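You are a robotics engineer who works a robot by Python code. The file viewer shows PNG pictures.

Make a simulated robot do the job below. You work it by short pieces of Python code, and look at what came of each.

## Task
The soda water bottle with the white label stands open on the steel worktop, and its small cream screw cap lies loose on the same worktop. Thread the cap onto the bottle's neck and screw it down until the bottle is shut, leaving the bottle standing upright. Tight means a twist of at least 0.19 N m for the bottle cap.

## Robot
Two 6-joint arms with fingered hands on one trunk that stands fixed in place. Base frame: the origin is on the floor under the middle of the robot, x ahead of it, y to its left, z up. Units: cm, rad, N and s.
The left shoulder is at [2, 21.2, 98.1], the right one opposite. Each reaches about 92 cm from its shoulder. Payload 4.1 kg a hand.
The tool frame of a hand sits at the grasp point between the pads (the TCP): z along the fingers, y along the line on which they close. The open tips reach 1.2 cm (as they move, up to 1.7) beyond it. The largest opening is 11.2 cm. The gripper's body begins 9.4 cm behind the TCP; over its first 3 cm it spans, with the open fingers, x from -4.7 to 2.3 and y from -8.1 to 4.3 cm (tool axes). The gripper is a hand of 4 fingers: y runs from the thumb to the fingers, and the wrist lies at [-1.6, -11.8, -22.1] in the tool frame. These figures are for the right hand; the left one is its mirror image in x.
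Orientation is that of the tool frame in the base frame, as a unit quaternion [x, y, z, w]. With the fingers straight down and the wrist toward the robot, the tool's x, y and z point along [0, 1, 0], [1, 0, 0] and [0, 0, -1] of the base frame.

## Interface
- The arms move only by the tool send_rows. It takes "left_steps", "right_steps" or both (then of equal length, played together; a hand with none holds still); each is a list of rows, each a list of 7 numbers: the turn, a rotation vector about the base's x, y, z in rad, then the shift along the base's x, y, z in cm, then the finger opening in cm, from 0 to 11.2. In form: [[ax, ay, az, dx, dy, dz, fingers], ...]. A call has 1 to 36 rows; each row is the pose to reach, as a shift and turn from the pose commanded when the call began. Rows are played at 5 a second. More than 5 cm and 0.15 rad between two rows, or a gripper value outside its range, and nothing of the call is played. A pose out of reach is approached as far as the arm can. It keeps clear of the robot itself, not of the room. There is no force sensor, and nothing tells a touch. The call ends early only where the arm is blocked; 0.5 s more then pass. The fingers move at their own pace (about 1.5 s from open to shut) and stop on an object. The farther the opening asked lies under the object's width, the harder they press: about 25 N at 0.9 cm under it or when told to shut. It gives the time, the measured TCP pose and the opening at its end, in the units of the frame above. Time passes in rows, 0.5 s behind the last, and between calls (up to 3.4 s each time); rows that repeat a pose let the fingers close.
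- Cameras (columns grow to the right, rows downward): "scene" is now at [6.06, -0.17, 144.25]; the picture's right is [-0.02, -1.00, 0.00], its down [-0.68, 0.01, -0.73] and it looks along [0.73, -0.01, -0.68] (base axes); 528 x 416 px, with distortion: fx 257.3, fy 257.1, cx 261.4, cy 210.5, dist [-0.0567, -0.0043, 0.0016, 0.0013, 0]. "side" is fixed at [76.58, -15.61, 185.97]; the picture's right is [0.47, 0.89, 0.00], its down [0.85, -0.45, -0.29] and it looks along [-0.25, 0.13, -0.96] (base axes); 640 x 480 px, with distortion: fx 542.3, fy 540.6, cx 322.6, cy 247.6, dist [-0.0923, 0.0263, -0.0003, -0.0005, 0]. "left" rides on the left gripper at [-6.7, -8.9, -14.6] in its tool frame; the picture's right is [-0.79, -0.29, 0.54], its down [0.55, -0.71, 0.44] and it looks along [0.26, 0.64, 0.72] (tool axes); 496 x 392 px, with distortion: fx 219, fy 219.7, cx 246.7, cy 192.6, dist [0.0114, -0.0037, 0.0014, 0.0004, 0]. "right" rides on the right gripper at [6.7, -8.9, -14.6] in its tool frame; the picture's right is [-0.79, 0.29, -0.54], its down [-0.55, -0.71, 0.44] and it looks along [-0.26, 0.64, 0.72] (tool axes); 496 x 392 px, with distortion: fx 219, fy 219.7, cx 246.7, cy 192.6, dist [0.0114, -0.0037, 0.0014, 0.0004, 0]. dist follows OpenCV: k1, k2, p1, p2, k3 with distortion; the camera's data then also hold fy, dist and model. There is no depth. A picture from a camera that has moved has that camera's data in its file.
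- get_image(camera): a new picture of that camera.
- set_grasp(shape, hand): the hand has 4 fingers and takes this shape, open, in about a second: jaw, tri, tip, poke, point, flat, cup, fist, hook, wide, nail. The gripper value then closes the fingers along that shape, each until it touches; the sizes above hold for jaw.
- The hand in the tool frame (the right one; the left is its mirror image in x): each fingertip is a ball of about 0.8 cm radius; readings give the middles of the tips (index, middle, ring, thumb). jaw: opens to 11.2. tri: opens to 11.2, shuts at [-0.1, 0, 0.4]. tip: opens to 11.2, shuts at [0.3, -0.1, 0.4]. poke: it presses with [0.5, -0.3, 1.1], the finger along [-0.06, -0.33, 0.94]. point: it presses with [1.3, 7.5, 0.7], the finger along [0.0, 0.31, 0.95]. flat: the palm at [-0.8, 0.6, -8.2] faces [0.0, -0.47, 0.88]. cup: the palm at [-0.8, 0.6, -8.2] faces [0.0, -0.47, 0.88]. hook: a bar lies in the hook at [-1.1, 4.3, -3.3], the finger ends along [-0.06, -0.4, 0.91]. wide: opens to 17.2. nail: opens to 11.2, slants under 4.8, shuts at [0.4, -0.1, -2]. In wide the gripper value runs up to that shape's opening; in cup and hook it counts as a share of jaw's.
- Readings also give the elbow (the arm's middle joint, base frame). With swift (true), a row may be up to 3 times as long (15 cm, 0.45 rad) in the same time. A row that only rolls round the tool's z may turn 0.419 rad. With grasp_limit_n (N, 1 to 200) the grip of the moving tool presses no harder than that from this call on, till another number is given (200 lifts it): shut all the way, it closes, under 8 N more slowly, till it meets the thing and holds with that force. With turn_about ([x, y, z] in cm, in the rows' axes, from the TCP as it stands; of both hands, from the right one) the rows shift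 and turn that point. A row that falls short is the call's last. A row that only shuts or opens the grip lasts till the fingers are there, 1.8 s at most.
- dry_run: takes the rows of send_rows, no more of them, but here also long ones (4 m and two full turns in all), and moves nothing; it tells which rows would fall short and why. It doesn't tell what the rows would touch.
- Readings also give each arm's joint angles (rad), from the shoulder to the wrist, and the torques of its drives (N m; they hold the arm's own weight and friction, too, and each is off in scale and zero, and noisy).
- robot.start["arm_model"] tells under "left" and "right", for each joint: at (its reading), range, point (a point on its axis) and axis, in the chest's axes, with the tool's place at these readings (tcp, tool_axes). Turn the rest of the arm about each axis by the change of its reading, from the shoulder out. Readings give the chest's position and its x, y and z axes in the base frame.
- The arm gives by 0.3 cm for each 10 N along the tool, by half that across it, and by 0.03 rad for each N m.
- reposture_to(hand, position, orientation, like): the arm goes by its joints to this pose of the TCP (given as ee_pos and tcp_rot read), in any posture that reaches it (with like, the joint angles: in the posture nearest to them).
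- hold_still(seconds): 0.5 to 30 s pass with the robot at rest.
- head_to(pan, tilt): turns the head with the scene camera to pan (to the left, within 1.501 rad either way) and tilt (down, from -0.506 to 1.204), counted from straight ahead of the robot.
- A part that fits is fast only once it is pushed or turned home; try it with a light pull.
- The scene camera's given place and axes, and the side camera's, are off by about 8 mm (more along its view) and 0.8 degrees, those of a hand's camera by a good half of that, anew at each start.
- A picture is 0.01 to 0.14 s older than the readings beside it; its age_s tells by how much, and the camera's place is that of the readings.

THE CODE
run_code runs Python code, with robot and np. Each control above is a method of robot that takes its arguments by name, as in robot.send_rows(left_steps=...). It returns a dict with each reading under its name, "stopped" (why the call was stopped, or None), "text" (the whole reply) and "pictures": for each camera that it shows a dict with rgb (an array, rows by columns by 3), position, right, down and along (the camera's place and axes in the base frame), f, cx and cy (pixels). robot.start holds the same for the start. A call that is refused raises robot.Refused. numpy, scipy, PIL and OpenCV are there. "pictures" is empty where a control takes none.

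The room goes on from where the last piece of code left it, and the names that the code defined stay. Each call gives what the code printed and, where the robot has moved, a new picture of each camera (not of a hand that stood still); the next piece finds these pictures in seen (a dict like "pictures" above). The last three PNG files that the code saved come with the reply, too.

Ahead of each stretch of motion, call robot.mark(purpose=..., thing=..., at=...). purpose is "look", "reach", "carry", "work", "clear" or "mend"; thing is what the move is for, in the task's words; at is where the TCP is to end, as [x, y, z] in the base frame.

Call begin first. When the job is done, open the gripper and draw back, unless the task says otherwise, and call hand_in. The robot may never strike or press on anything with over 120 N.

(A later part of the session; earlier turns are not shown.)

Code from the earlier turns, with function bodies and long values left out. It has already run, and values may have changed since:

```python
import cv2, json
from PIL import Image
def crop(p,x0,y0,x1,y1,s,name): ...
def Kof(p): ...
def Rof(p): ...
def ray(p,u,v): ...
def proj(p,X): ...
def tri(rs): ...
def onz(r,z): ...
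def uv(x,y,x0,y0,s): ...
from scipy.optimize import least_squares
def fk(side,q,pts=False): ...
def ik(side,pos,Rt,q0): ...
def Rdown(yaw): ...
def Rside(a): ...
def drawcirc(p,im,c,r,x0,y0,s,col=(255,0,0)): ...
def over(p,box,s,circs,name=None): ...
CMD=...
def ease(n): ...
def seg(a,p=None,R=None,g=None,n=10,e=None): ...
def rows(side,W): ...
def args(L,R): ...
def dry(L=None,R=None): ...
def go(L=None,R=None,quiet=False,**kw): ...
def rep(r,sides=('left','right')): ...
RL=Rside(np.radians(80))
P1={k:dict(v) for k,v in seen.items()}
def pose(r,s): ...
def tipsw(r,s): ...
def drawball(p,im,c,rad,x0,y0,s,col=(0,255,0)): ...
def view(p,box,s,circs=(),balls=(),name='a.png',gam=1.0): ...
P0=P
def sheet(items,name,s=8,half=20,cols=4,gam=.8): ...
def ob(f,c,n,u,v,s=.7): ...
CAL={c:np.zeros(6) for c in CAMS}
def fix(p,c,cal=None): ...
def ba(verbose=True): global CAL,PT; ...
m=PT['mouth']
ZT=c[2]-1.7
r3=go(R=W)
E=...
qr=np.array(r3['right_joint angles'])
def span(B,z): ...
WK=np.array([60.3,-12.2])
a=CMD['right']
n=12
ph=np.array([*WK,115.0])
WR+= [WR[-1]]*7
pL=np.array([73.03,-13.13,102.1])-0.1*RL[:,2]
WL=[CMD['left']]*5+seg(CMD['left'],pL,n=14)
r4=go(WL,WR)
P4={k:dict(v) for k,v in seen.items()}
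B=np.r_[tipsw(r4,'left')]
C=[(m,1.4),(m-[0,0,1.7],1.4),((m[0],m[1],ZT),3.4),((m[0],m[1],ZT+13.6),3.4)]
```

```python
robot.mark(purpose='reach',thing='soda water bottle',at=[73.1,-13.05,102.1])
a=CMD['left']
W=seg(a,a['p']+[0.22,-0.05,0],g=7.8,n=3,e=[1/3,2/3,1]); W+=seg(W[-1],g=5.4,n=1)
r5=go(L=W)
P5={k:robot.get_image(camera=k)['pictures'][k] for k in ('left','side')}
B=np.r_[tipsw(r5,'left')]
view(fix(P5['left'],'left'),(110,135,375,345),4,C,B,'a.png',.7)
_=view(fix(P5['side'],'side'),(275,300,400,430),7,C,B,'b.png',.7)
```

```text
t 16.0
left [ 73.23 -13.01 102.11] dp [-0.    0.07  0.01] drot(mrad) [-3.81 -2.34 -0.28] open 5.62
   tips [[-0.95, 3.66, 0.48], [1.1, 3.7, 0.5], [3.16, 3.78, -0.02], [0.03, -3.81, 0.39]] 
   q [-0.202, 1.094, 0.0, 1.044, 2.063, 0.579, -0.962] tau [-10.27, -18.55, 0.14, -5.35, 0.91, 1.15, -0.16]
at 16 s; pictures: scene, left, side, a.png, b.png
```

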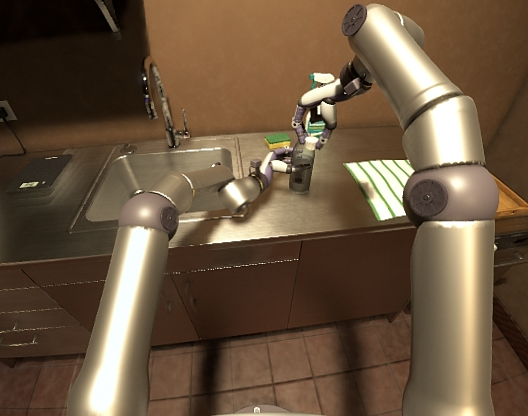

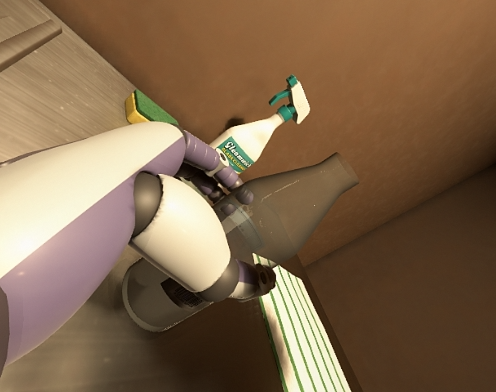

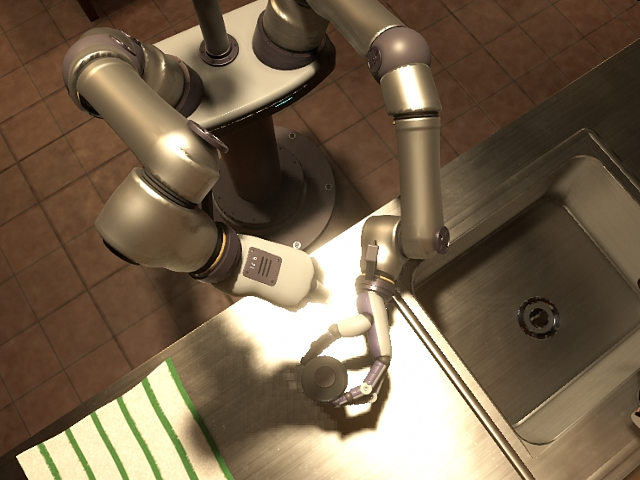

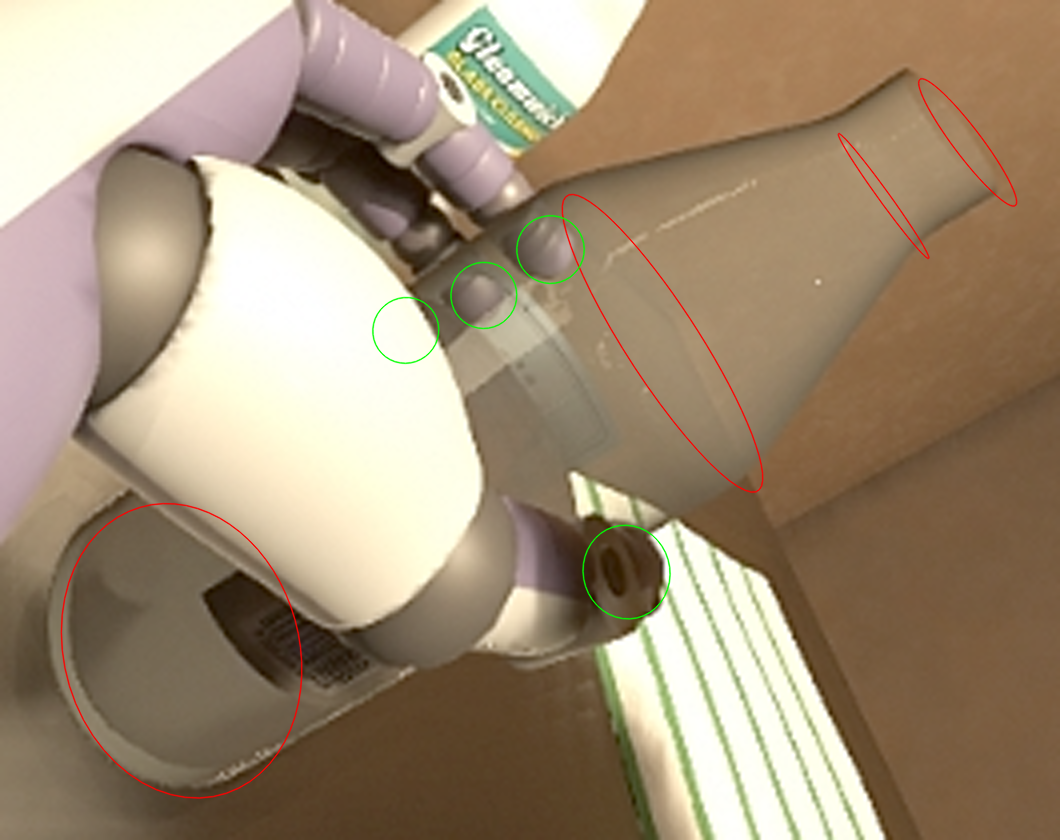

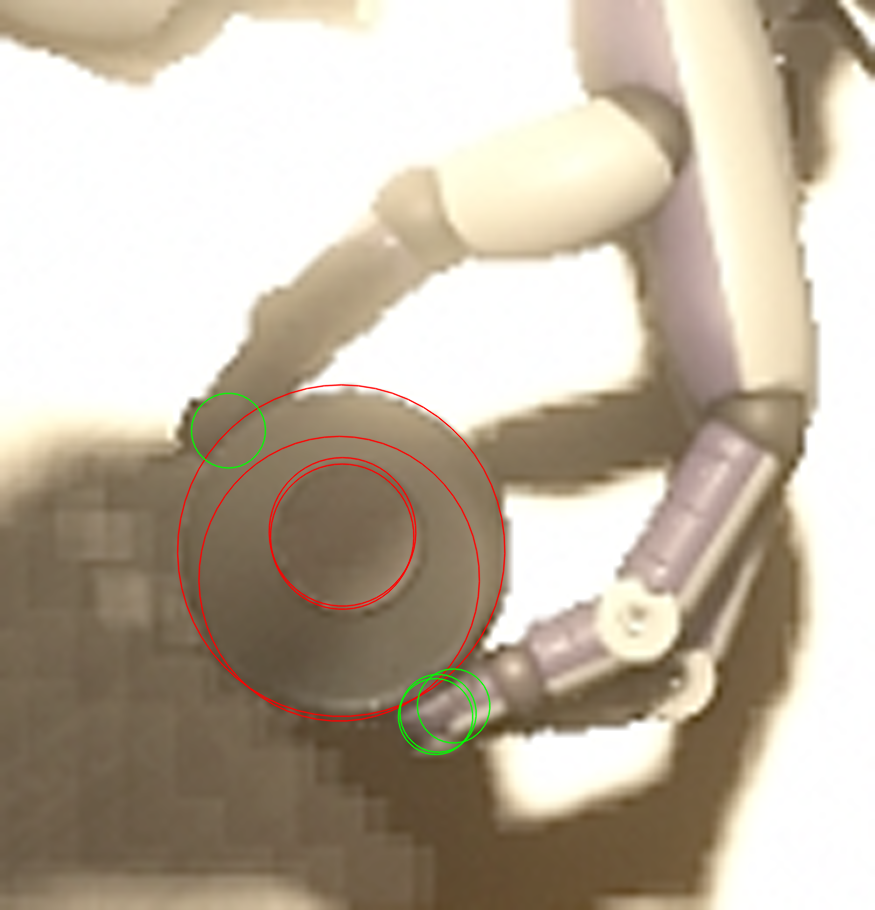

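```python
robot.mark(purpose='carry',thing='soda water bottle',at=[60.3,-12.1,102.1])
a=CMD['left']; pL0=a['p'].copy()
W=seg(a,g=4.2,n=1); W+=seg(W[-1],a['p']+[0,0,0.8],n=2)
r6=go(L=W)
P6={k:robot.get_image(camera=k)['pictures'][k] for k in ('left','side')}
B=np.r_[tipsw(r6,'left')]
dz=np.array(r6['left_ee_pos'])-r5['left_ee_pos']
C6=[(np.array(x)+dz,r_) for x,r_ in C]
_=view(fix(P6['left'],'left'),(110,135,375,345),4,C6,B,'a.png',.7)
```

```text
t 17.1
left [ 73.13 -13.1  102.7 ] dp [-0.1  -0.02 -0.2 ] drot(mrad) [-1.26  2.9  -1.36] open 5.4
   tips [[-0.91, 3.67, 0.4], [1.1, 3.7, 0.5], [3.16, 3.78, -0.02], [0.21, -3.79, 0.36]] 
   q [-0.208, 1.084, 0.0, 1.04, 2.046, 0.565, -0.939] tau [-12.77, -23.05, 0.07, -7.32, 1.64, 2.35, 0.11]
at 17 s; pictures: scene, left, side, a.png
```

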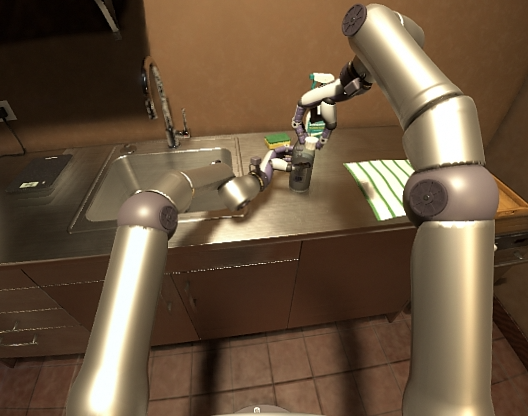

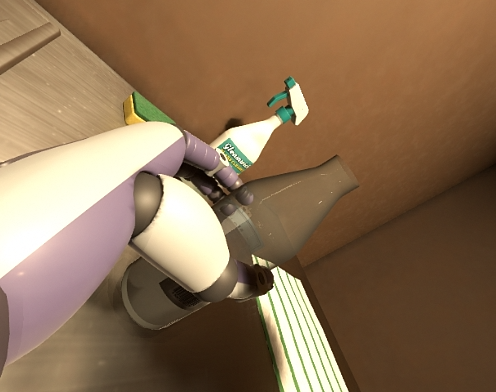

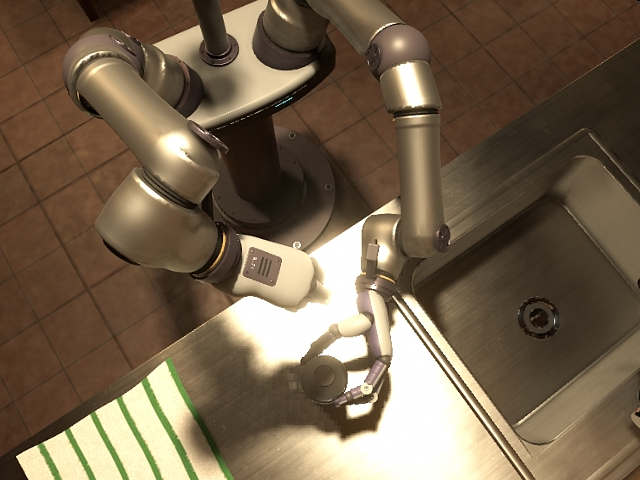

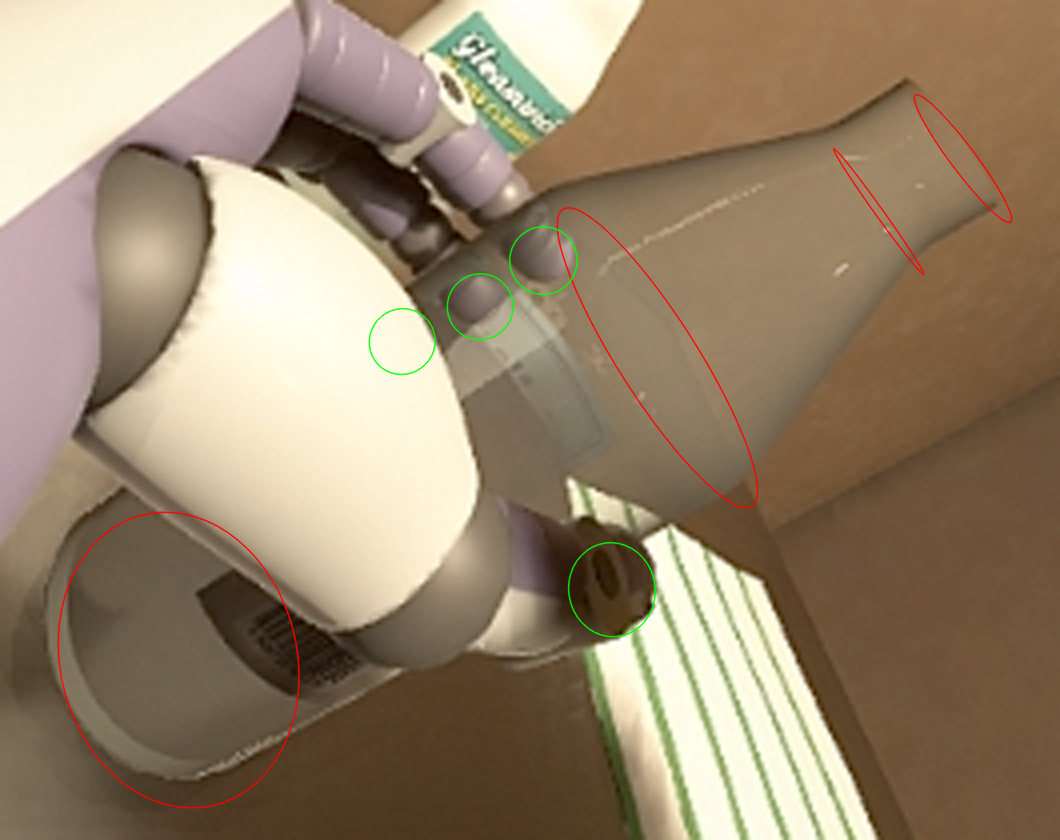

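```python
a=CMD['left']
pW=np.array([60.3,-12.2,102.05])
W=seg(a,[pW[0],pW[1],a['p'][2]],n=12)
W+=[dict(W[-1]) for _ in range(2)]
for w,dz in zip(W[-4:],(0.12,0.4,0.7,0.85)): w['p']=w['p']-[0,0,dz]
print(W[-1]['p'])
r7=go(L=W)
P7={k:robot.get_image(camera=k)['pictures'][k] for k in ('left','right','scene')}
rep(r7,['right'])
m7=np.array([60.3,-12.2,111.3]); pr,Rr=pose(r7,'right'); cap7=pr+Rr@[-0.1,0.05,-0.4]
C=[(m7,1.4),(m7-[0,0,1.7],1.4),((*m7[:2],ZT),3.35),((*m7[:2],ZT+13.6),3.35),(cap7,1.65),(cap7-[0,0,1.72],1.65)]
B=np.r_[tipsw(r7,'right')]
view(fix(P7['left'],'left'),(110,85,450,345),3,C,B,'a.png',.7)
view(fix(P7['right'],'right'),(165,165,305,325),6,C,B,'b.png',.7)
_=view(fix(P7['scene'],'scene'),(280,120,350,230),9,C,B,'c.png',.7)
```

```text
[ 60.3  -12.2  102.05]
t 20.2
left [ 60.16 -12.08 102.  ] dp [-0.14  0.12 -0.05] drot(mrad) [-1.82 -2.17  1.72] open 5.4
   tips [[-0.95, 3.63, 0.46], [1.1, 3.7, 0.5], [3.23, 3.73, 0.02], [-0.09, -3.82, 0.3]] 
   q [-0.199, 0.852, 0.0, 1.752, 2.468, 0.888, -1.497] tau [-9.48, -17.53, 0.15, -5.2, 0.79, 2.31, 0.03]
t 20.2
right [ 60.41 -12.17 115.05] dp [0.11 0.03 0.05] drot(mrad) [ 0.    0.   -3.83] open 2.81
   tips [[0.79, 2.12, 0.41], [-1.12, 2.22, 0.34], [-2.65, -2.4, -6.32], [0.05, -2.07, 0.31]] 
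   q [-0.354, 0.7, 0.0, 0.602, 0.003, 1.4, -0.571] tau [-6.67, -16.55, -0.02, -5.84, -0.21, -0.68, 0.04]
at 20 s; pictures: scene, left, side, a.png, b.png, c.png
```

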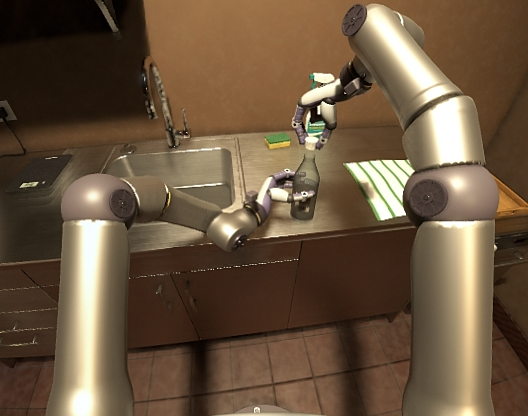

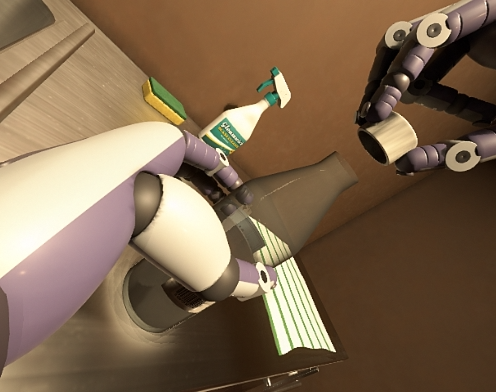

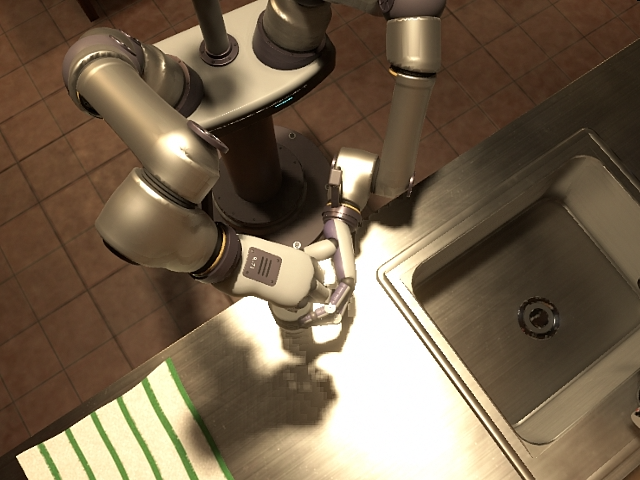

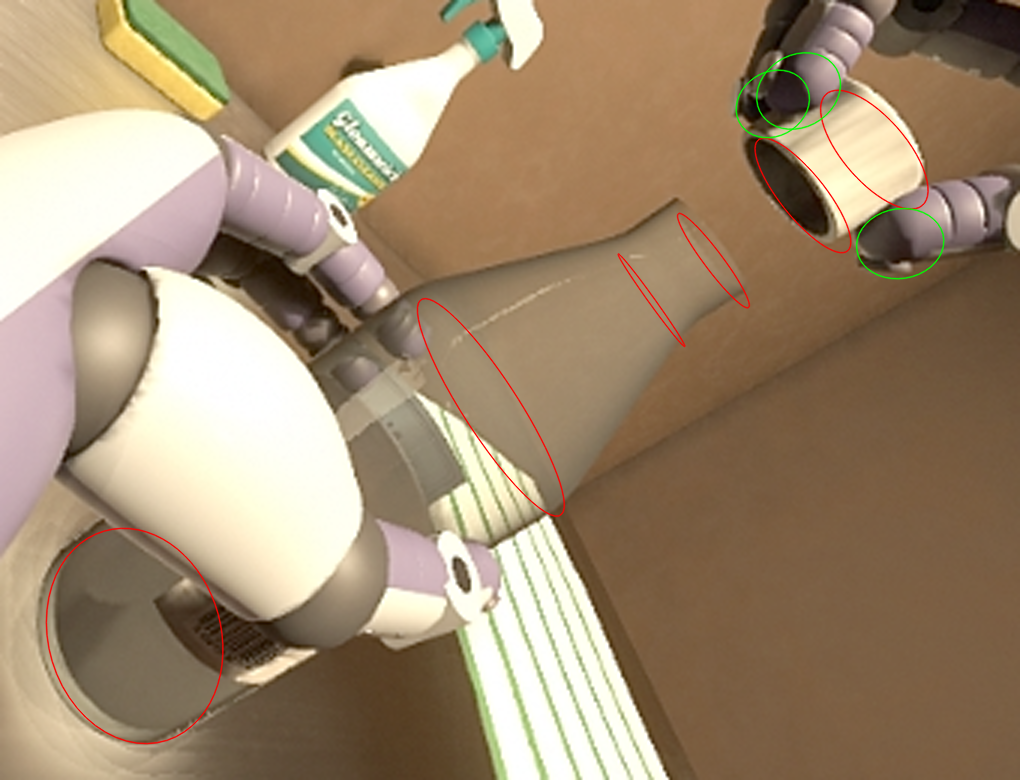

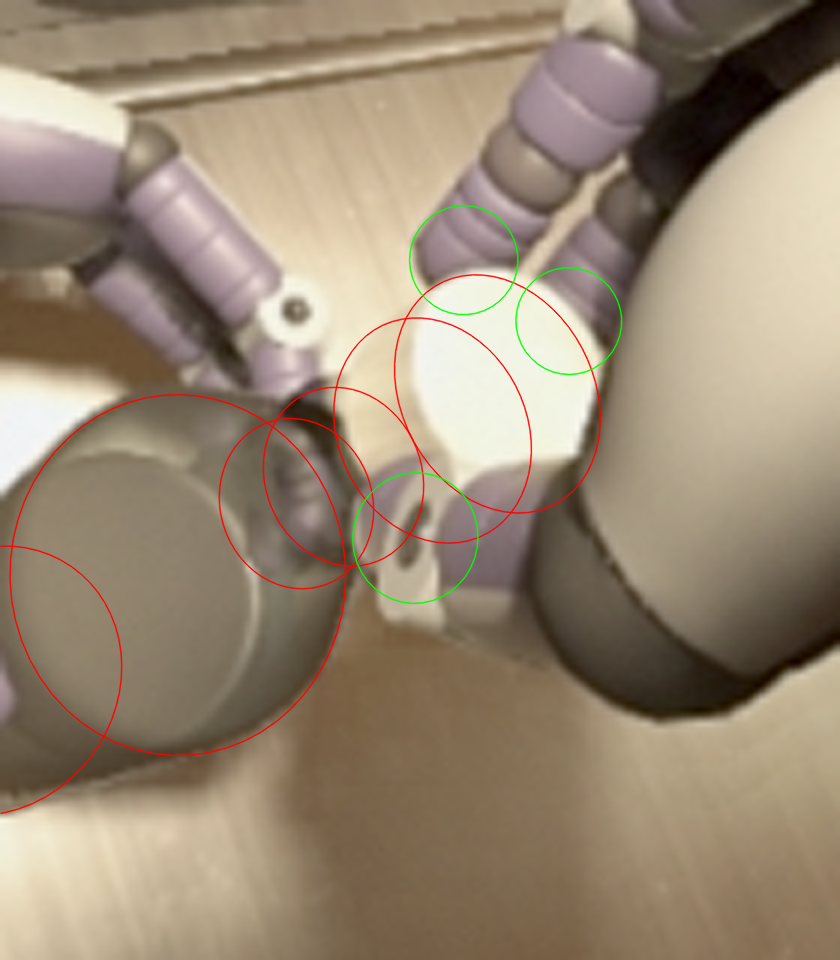

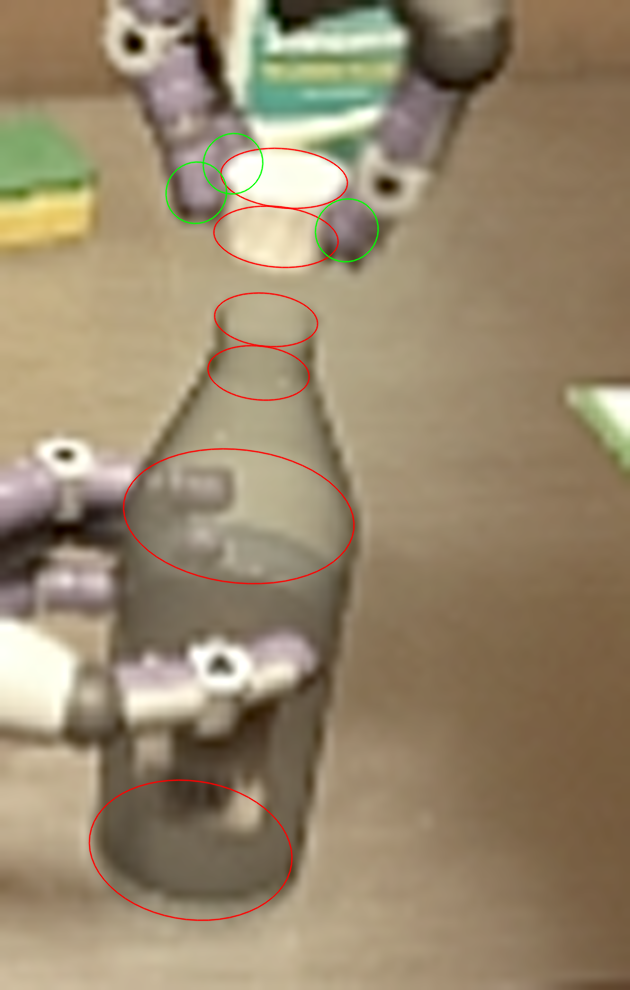

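```python
def avg(cam,n=6):
    L=[robot.get_image(camera=cam)['pictures'][cam] for _ in range(n)]
    p=dict(L[0]); p['rgb']=np.mean([l['rgb'] for l in L],0).round().astype(np.uint8); return p
A7={k:avg(k) for k in ('left','right','scene')}
view(A7['left'],(315,95,435,205),9,name='a.png',gam=.7)
view(A7['right'],(195,195,285,285),11,name='b.png',gam=1)
_=view(A7['scene'],(295,128,330,168),22,name='c.png',gam=.9)
```

```text
at 20 s; pictures: a.png, b.png, c.png
```

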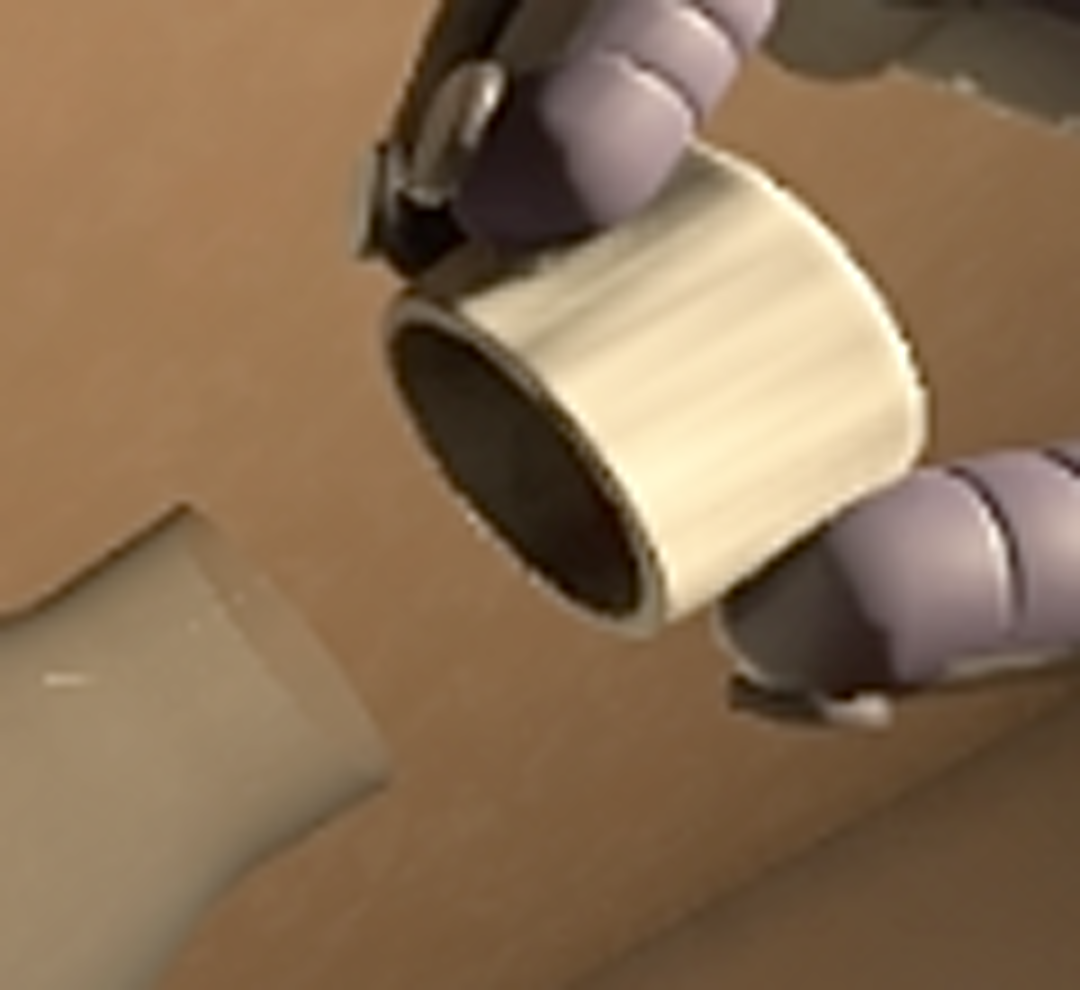

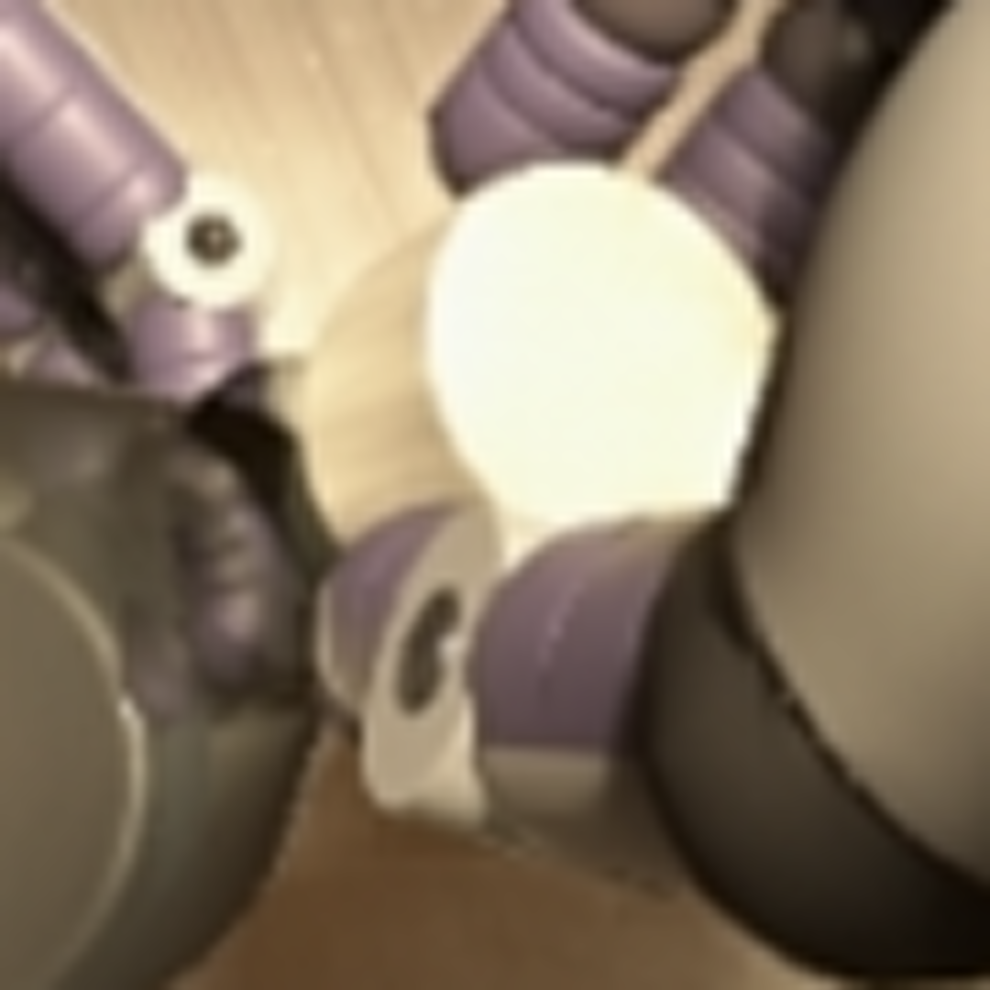

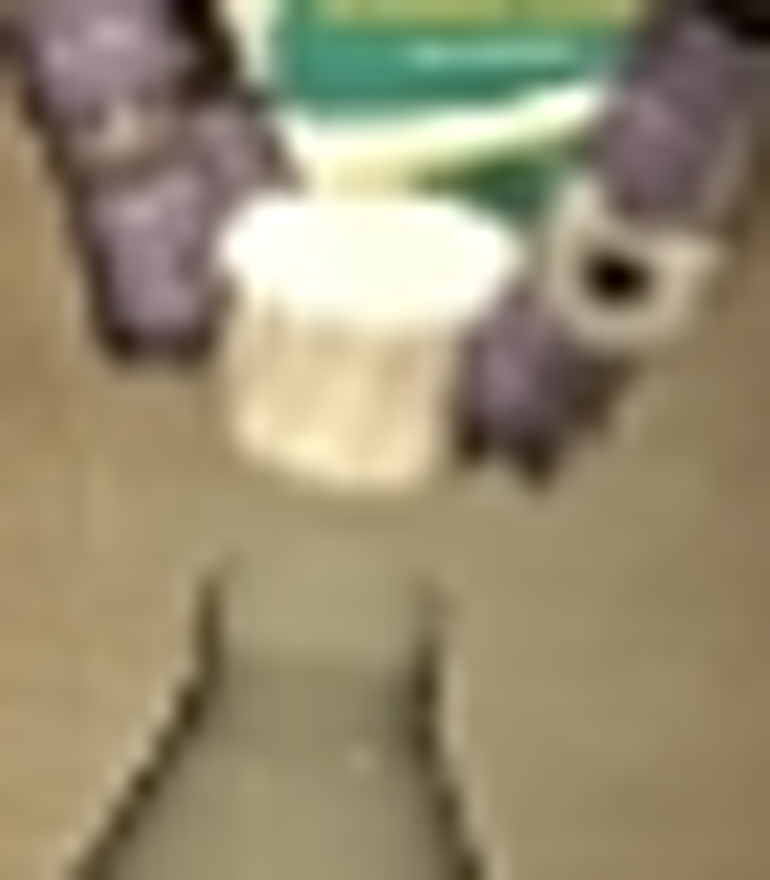

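```python
def U(pts,x0,y0,s): return np.array([uv(x,y,x0,y0,s) for x,y in pts])
def circ3(c,ax,r,n=180):
    ax=np.array(ax,float); ax/=np.linalg.norm(ax); a=np.cross(ax,[0,1,0]); a/=np.linalg.norm(a); b=np.cross(ax,a)
    th=np.linspace(0,2*np.pi,n+1); return c+r*(np.outer(np.cos(th),a)+np.outer(np.sin(th),b))
def dcurve(Uc,pts):
    A=Uc[:-1];D=Uc[1:]-A; out=[]
    for q in pts:
        t=np.clip(((q-A)*D).sum(1)/((D*D).sum(1)+1e-12),0,1); N=A+D*t[:,None]; d=np.linalg.norm(q-N,axis=1); i=d.argmin()
        out.append(d[i]*np.sign(D[i,0]*(q-A[i])[1]-D[i,1]*(q-A[i])[0]))
    return np.array(out)
def dside(p,c,ax,r,pts):
    out=[]; ax=np.array(ax,float)/np.linalg.norm(ax)
    for u,v in pts:
        o,d=ray(p,u,v); n=np.cross(d,ax); n/=np.linalg.norm(n)
        out.append((abs((c-o)@n)-r)*p['f']/np.linalg.norm(c-o))
    return np.array(out)
Lc=(315,95,9); Rc=(195,195,11); Sc=(295,128,22)
E7=[('left','cap_in',U([(390,345),(410,320),(450,330),(520,385),(580,455),(625,530),(640,590),(615,615),(560,590),(490,525),(430,440)],*Lc),.5),
('left','cap_bot',U([(382,335),(395,300),(648,636),(600,628),(540,588),(470,515),(408,420)],*Lc),.5),
('left','cap_top',U([(700,143),(760,175),(830,235),(890,315),(925,395),(922,450)],*Lc),.5),
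('left','cap_side',U([(690,610),(780,555),(880,490),(430,280)],*Lc),.5),
('left','neck_top',U([(187,503),(388,778),(260,575),(330,670),(240,625),(320,730)],*Lc),.7),
('left','neck_side',U([(170,510),(110,555),(60,592),(370,797),(320,823),(280,845)],*Lc),.4),
('right','cap_top',U([(427,320),(437,250),(480,190),(560,163),(640,178),(720,240),(770,310),(450,430),(490,500)],*Rc),.5),
('right','cap_bot',U([(303,430),(315,350),(350,290),(320,520)],*Rc),.6),
('right','neck_top',U([(262,364),(232,374),(295,358)],*Rc),.7),
('scene','cap_top',U([(222,248),(515,262),(360,195),(370,328)],*Sc),.4),
('scene','cap_bot',U([(370,492),(280,472),(225,410)],*Sc),.4),
('scene','neck_side',U([(200,600),(197,650),(445,620),(440,680)],*Sc),.3)]
def fitcn(A,E,cap0,neck0,show=True):
    cams=sorted({e[0] for e in E})
    def parts(x):
        cb=x[0:3]; ax=np.array([x[3],x[4],1]); ax/=np.linalg.norm(ax); ro,ri,h=x[5:8]; nk=x[8:11]; rn=x[11]
        return cb,ax,ro,ri,h,nk,rn
    def cam(x,c):
        i=cams.index(c); return fix(A[c],c,{c:CAL[c]+np.r_[x[12+3*i:15+3*i],0,0,0]})
    def f(x):
        cb,ax,ro,ri,h,nk,rn=parts(x); res=[]
        for c,k,pts,s in E:
            p=cam(x,c)
            if k=='cap_in': d=dcurve(proj(p,circ3(cb,ax,ri)),pts)
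            elif k=='cap_bot': d=dcurve(proj(p,circ3(cb,ax,ro)),pts)
            elif k=='cap_top': d=dcurve(proj(p,circ3(cb+h*ax,ax,ro)),pts)
            elif k=='cap_side': d=dside(p,cb,ax,ro,pts)
            elif k=='neck_top': d=dcurve(proj(p,circ3(nk,[0,0,1],rn)),pts)
            elif k=='neck_side': d=dside(p,nk,[0,0,1],rn,pts)
            res+=list(d/s)
        res+=list(x[12:]/.15)+[x[3]/.1,x[4]/.1,(x[5]-1.6)/.1,(x[6]-1.45)/.1,(x[7]-1.75)/.15,(x[11]-1.38)/.05]
        return np.array(res)
    r=least_squares(f,np.r_[cap0,0,0,1.6,1.45,1.75,neck0,1.38,np.zeros(3*len(cams))],diff_step=None)
    x=r.x; cb,ax,ro,ri,h,nk,rn=parts(x); Cv=np.linalg.inv(r.jac.T@r.jac)
    sd=[np.sqrt(Cv[i,i]+Cv[8+i,8+i]-2*Cv[i,8+i]) for i in range(3)]
    print('cap bottom',cb,'tilt deg',np.degrees(ax[:2]),'+-',np.degrees(np.sqrt(np.diag(Cv)[3:5])),'ro,ri,h',x[5:8],'\nneck',nk,round(rn,2),'neck-cap',nk-cb,'+-',np.array(sd),'rms',np.sqrt(np.mean(r.fun**2)),'\ncam shifts',x[12:])
    return x,{c:cam(x,c) for c in cams},[circ3(cb,ax,ro),circ3(cb,ax,ri),circ3(cb+h*ax,ax,ro),circ3(nk,[0,0,1],rn),circ3(nk-[0,0,1.5],[0,0,1],rn)]
def vcur(p,box,s,curves,name,gam=.8):
    im=view(p,box,s,name=name,gam=gam)
    for X in curves:
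        Uc=(proj(p,X)-box[:2]+.5)*s-.5; cv2.polylines(im,[np.round(Uc*16).astype(np.int32)],False,(255,0,0),1,cv2.LINE_AA,4)
    Image.fromarray(im).save(name)
x7,cm,cv_=fitcn(A7,E7,cap7-[0,0,1.72],m7)
vcur(cm['left'],(315,95,435,205),9,cv_,'a.png'); vcur(cm['right'],(195,195,285,285),11,cv_,'b.png'); vcur(cm['scene'],(295,128,330,168),22,cv_,'c.png')
```

```text
cap bottom [ 60.7  -12.13 113.51] tilt deg [0.4  0.18] +- [0.44 0.49] ro,ri,h [1.62 1.44 1.98] 
neck [ 60.38 -12.01 111.33] 1.36 neck-cap [-0.31  0.12 -2.18] +- [0.05 0.05 0.03] rms 0.6053592026952236 
cam shifts [ 0.09  0.18  0.16 -0.06  0.01 -0.02 -0.25 -0.11 -0.02]
at 20 s; pictures: a.png, b.png, c.png
```

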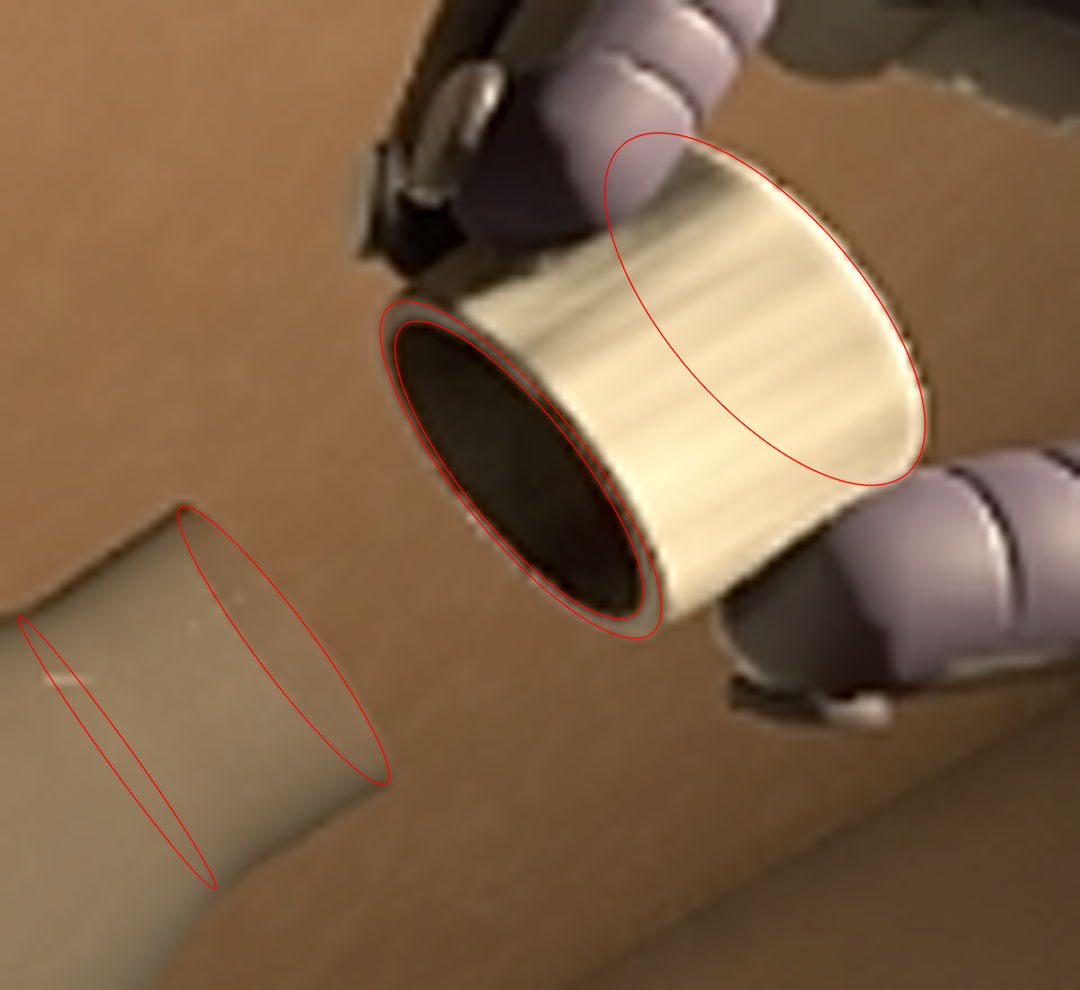

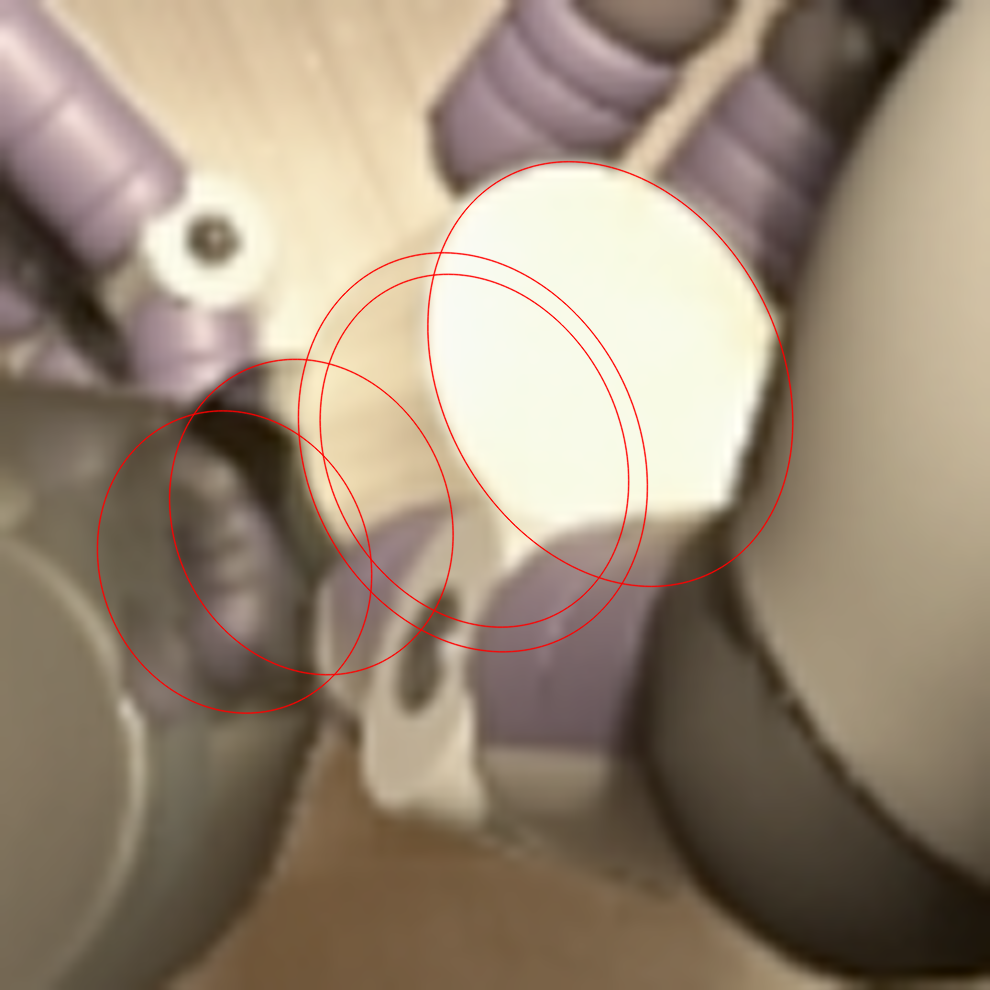

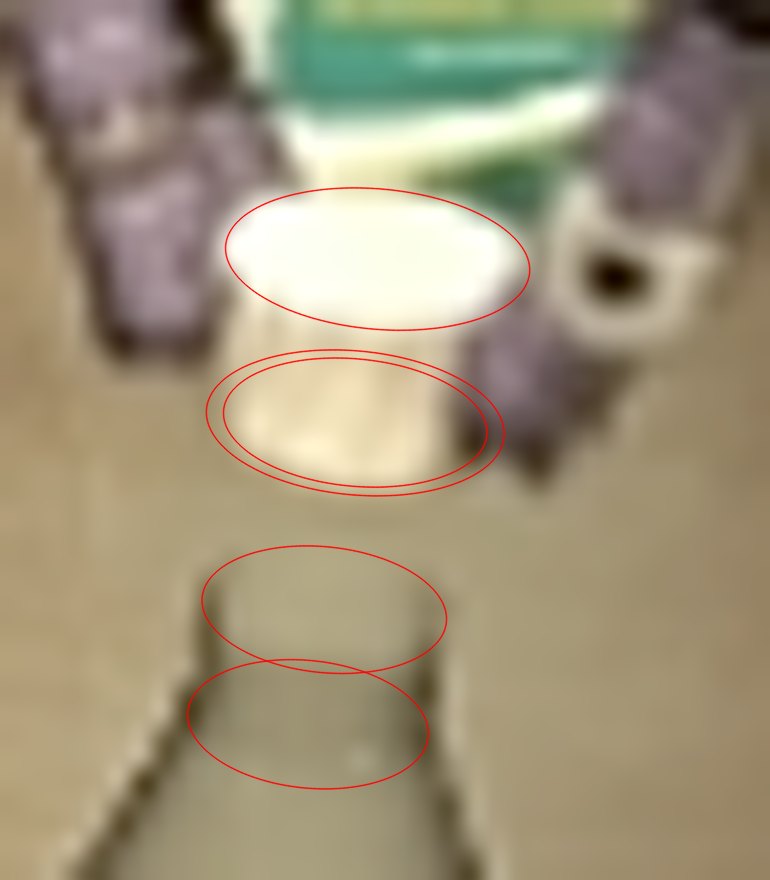

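```python
OFF=np.array([-0.25,0.2,0])
a=CMD['right']
AX=(a['p']+a['R']@OFF)[:2]+[-0.31,0.12]
def at(yaw,z,g=2.0,ax=None):
    R=Rdown(np.radians(yaw)); return dict(p=np.r_[AX if ax is None else ax,z]-R@OFF,R=R,g=g)
t=at(57,113.1); print(AX,t['p'])
robot.mark(purpose='carry',thing='cream screw cap onto the bottle neck',at=[float(t['p'][0]),float(t['p'][1]),111.7])
r8=go(R=seg(a,t['p'],t['R'],n=5))
A8={k:avg(k) for k in ('left','right','scene')}
view(A8['left'],(300,110,420,220),9,name='a.png',gam=.7)
view(A8['right'],(195,195,285,285),11,name='b.png',gam=1)
_=view(A8['scene'],(295,132,330,172),22,name='c.png',gam=.9)
```

```text
[ 60.31 -12.09] [ 59.99 -12.12 113.1 ]
t 21.6
right [ 59.85 -12.15 113.1 ] dp [-0.14 -0.03  0.  ] drot(mrad) [-0.57 -1.92  0.13] open 2.81
   tips [[0.79, 2.12, 0.41], [-1.12, 2.22, 0.34], [-2.65, -2.4, -6.32], [0.05, -2.07, 0.31]] 
   q [-0.323, 0.71, 0.0, 0.62, 0.086, 1.424, -0.728] tau [-6.87, -16.54, 0.01, -6.04, -0.12, -0.59, 0.08]
at 22 s; pictures: scene, right, side, a.png, b.png, c.png
```

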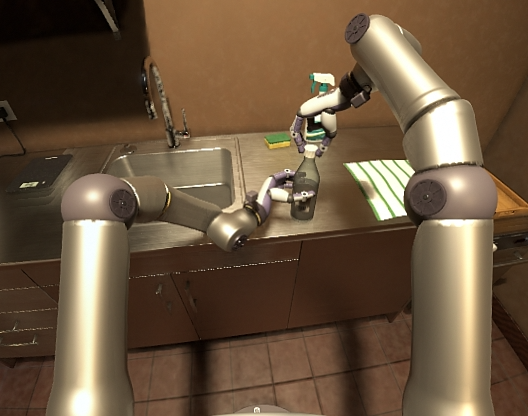

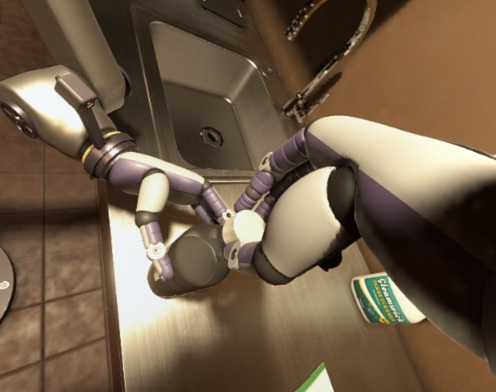

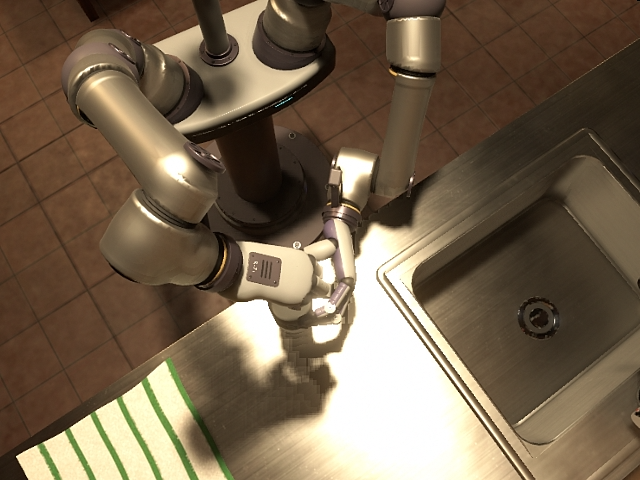

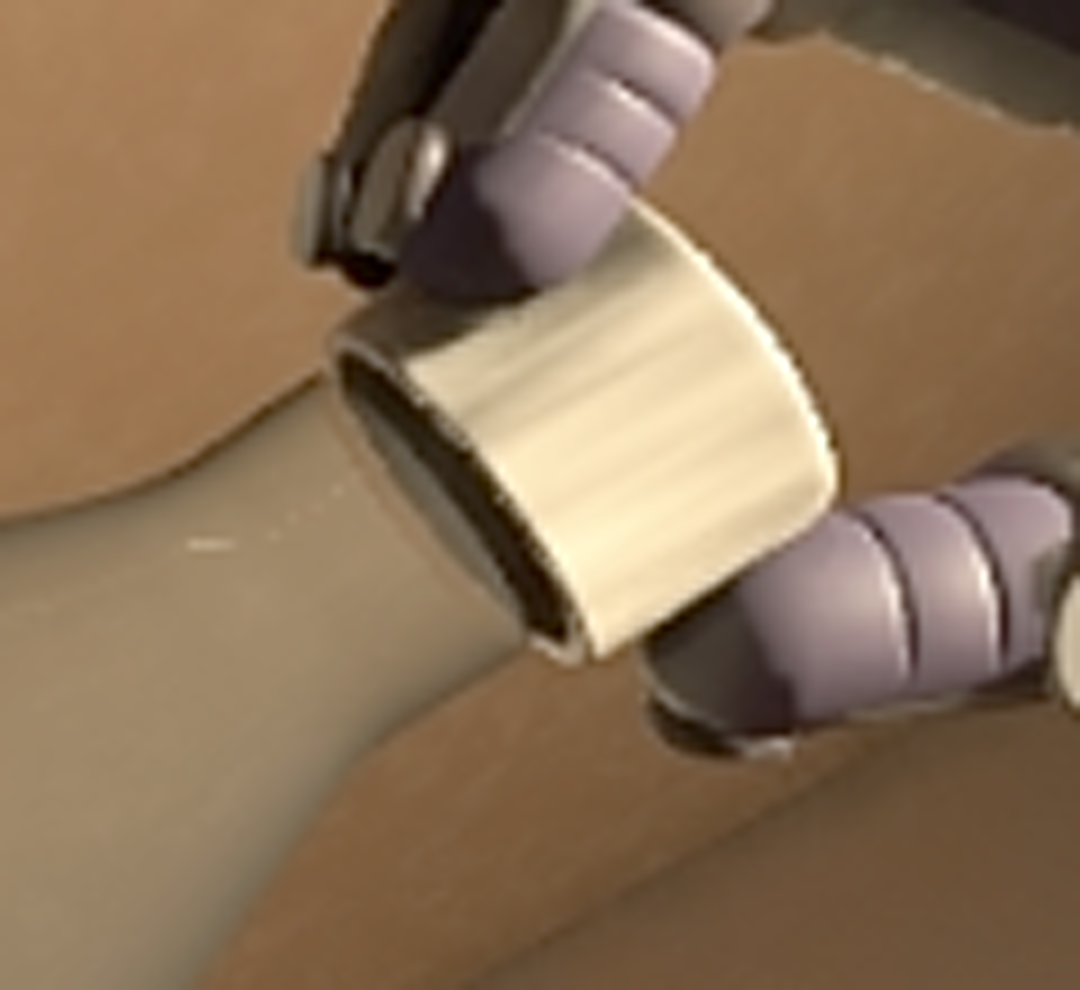

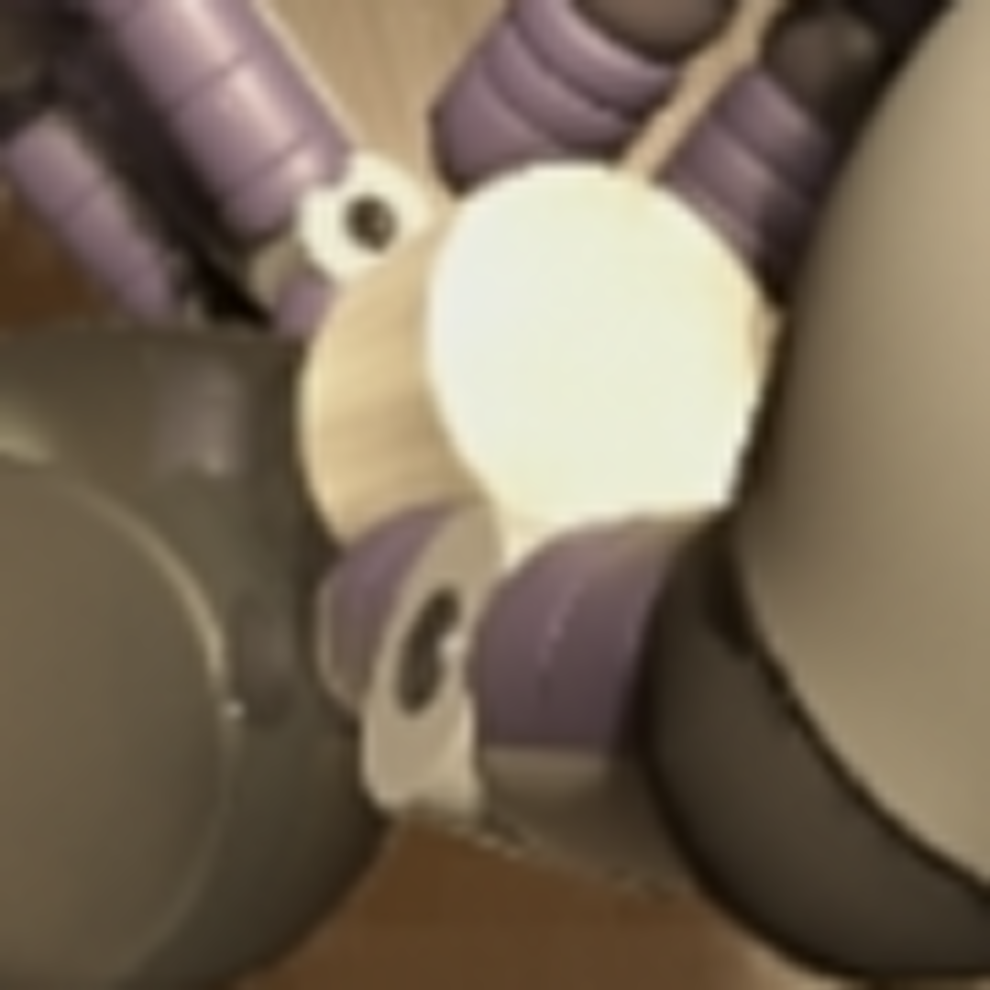

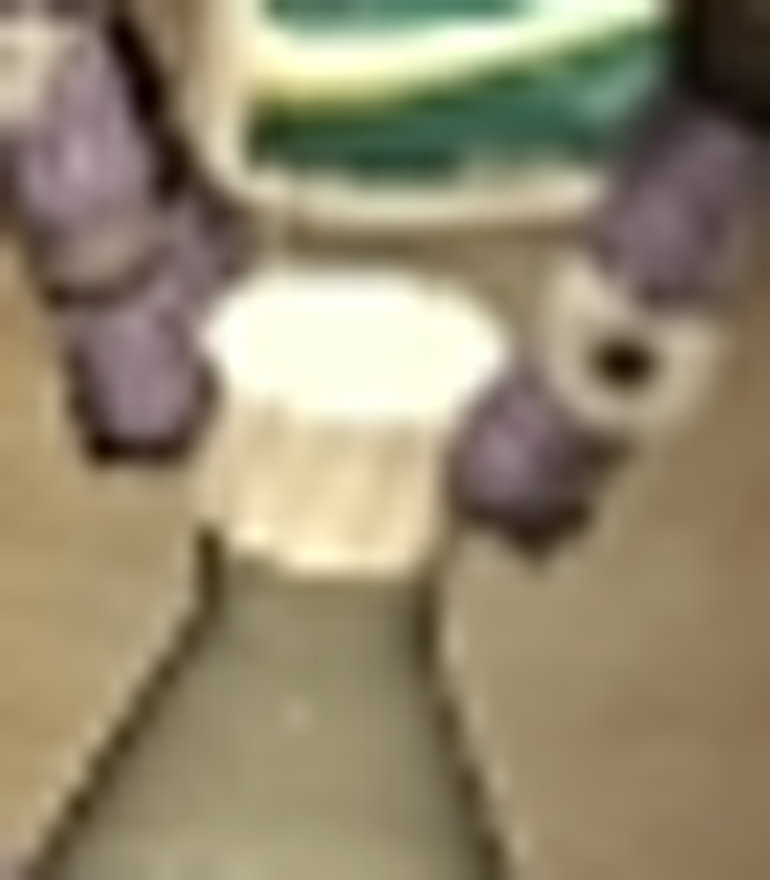

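```python
Lc=(300,110,9); Sc=(295,132,22)
E8=[('left','cap_in',U([(337,365),(350,350),(400,385),(460,450),(520,530),(565,610),(565,645),(530,620)],*Lc),.5),
('left','cap_bot',U([(322,355),(335,335),(575,664),(548,655),(588,640)],*Lc),.5),
('left','cap_top',U([(640,195),(700,250),(770,335),(820,420),(837,480)],*Lc),.5),
('left','cap_side',U([(620,648),(700,595),(790,535),(380,305)],*Lc),.5),
('left','neck_top',U([(322,368),(523,643),(400,445),(470,535)],*Lc),.7),
('left','neck_side',U([(305,375),(245,420),(195,457),(505,662),(455,688),(415,710)],*Lc),.4),
('right','cap_top',U([(427,320),(437,250),(480,190),(560,163),(640,178),(720,240),(770,310),(450,430),(490,500)],*Rc),.5),
('right','cap_bot',U([(301,430),(310,350),(350,285),(320,520)],*Rc),.6),
('scene','cap_top',U([(205,335),(503,352),(350,275),(355,418)],*Sc),.4),
('scene','cap_bot',U([(350,580),(260,558),(195,490)],*Sc),.4),
('scene','neck_side',U([(200,545),(197,575),(440,590),(440,620)],*Sc),.3)]
x8,cm,cv_=fitcn(A8,E8,np.array([60.38,-12.0,111.6]),x7[8:11])
vcur(cm['left'],(300,110,420,220),9,cv_,'a.png'); vcur(cm['scene'],(295,132,330,172),22,cv_,'c.png')
nk=x8[8:11]
prof=[circ3(nk-[0,0,d],[0,0,1],r_) for d,r_ in[(1.6,1.38),(6.5,3.35),(20.2,3.3)]]
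vcur(cm['right'],(135,195,285,310),7,cv_+prof,'b.png')
```

```text
cap bottom [ 60.3  -12.13 111.58] tilt deg [0.59 0.58] +- [0.51 0.57] ro,ri,h [1.64 1.45 1.99] 
neck [ 60.41 -12.11 111.32] 1.37 neck-cap [ 0.11  0.02 -0.26] +- [0.08 0.09 0.03] rms 0.560972185550771 
cam shifts [ 0.07  0.2   0.11  0.01 -0.03 -0.02 -0.2  -0.08  0.  ]
at 22 s; pictures: a.png, c.png, b.png
```

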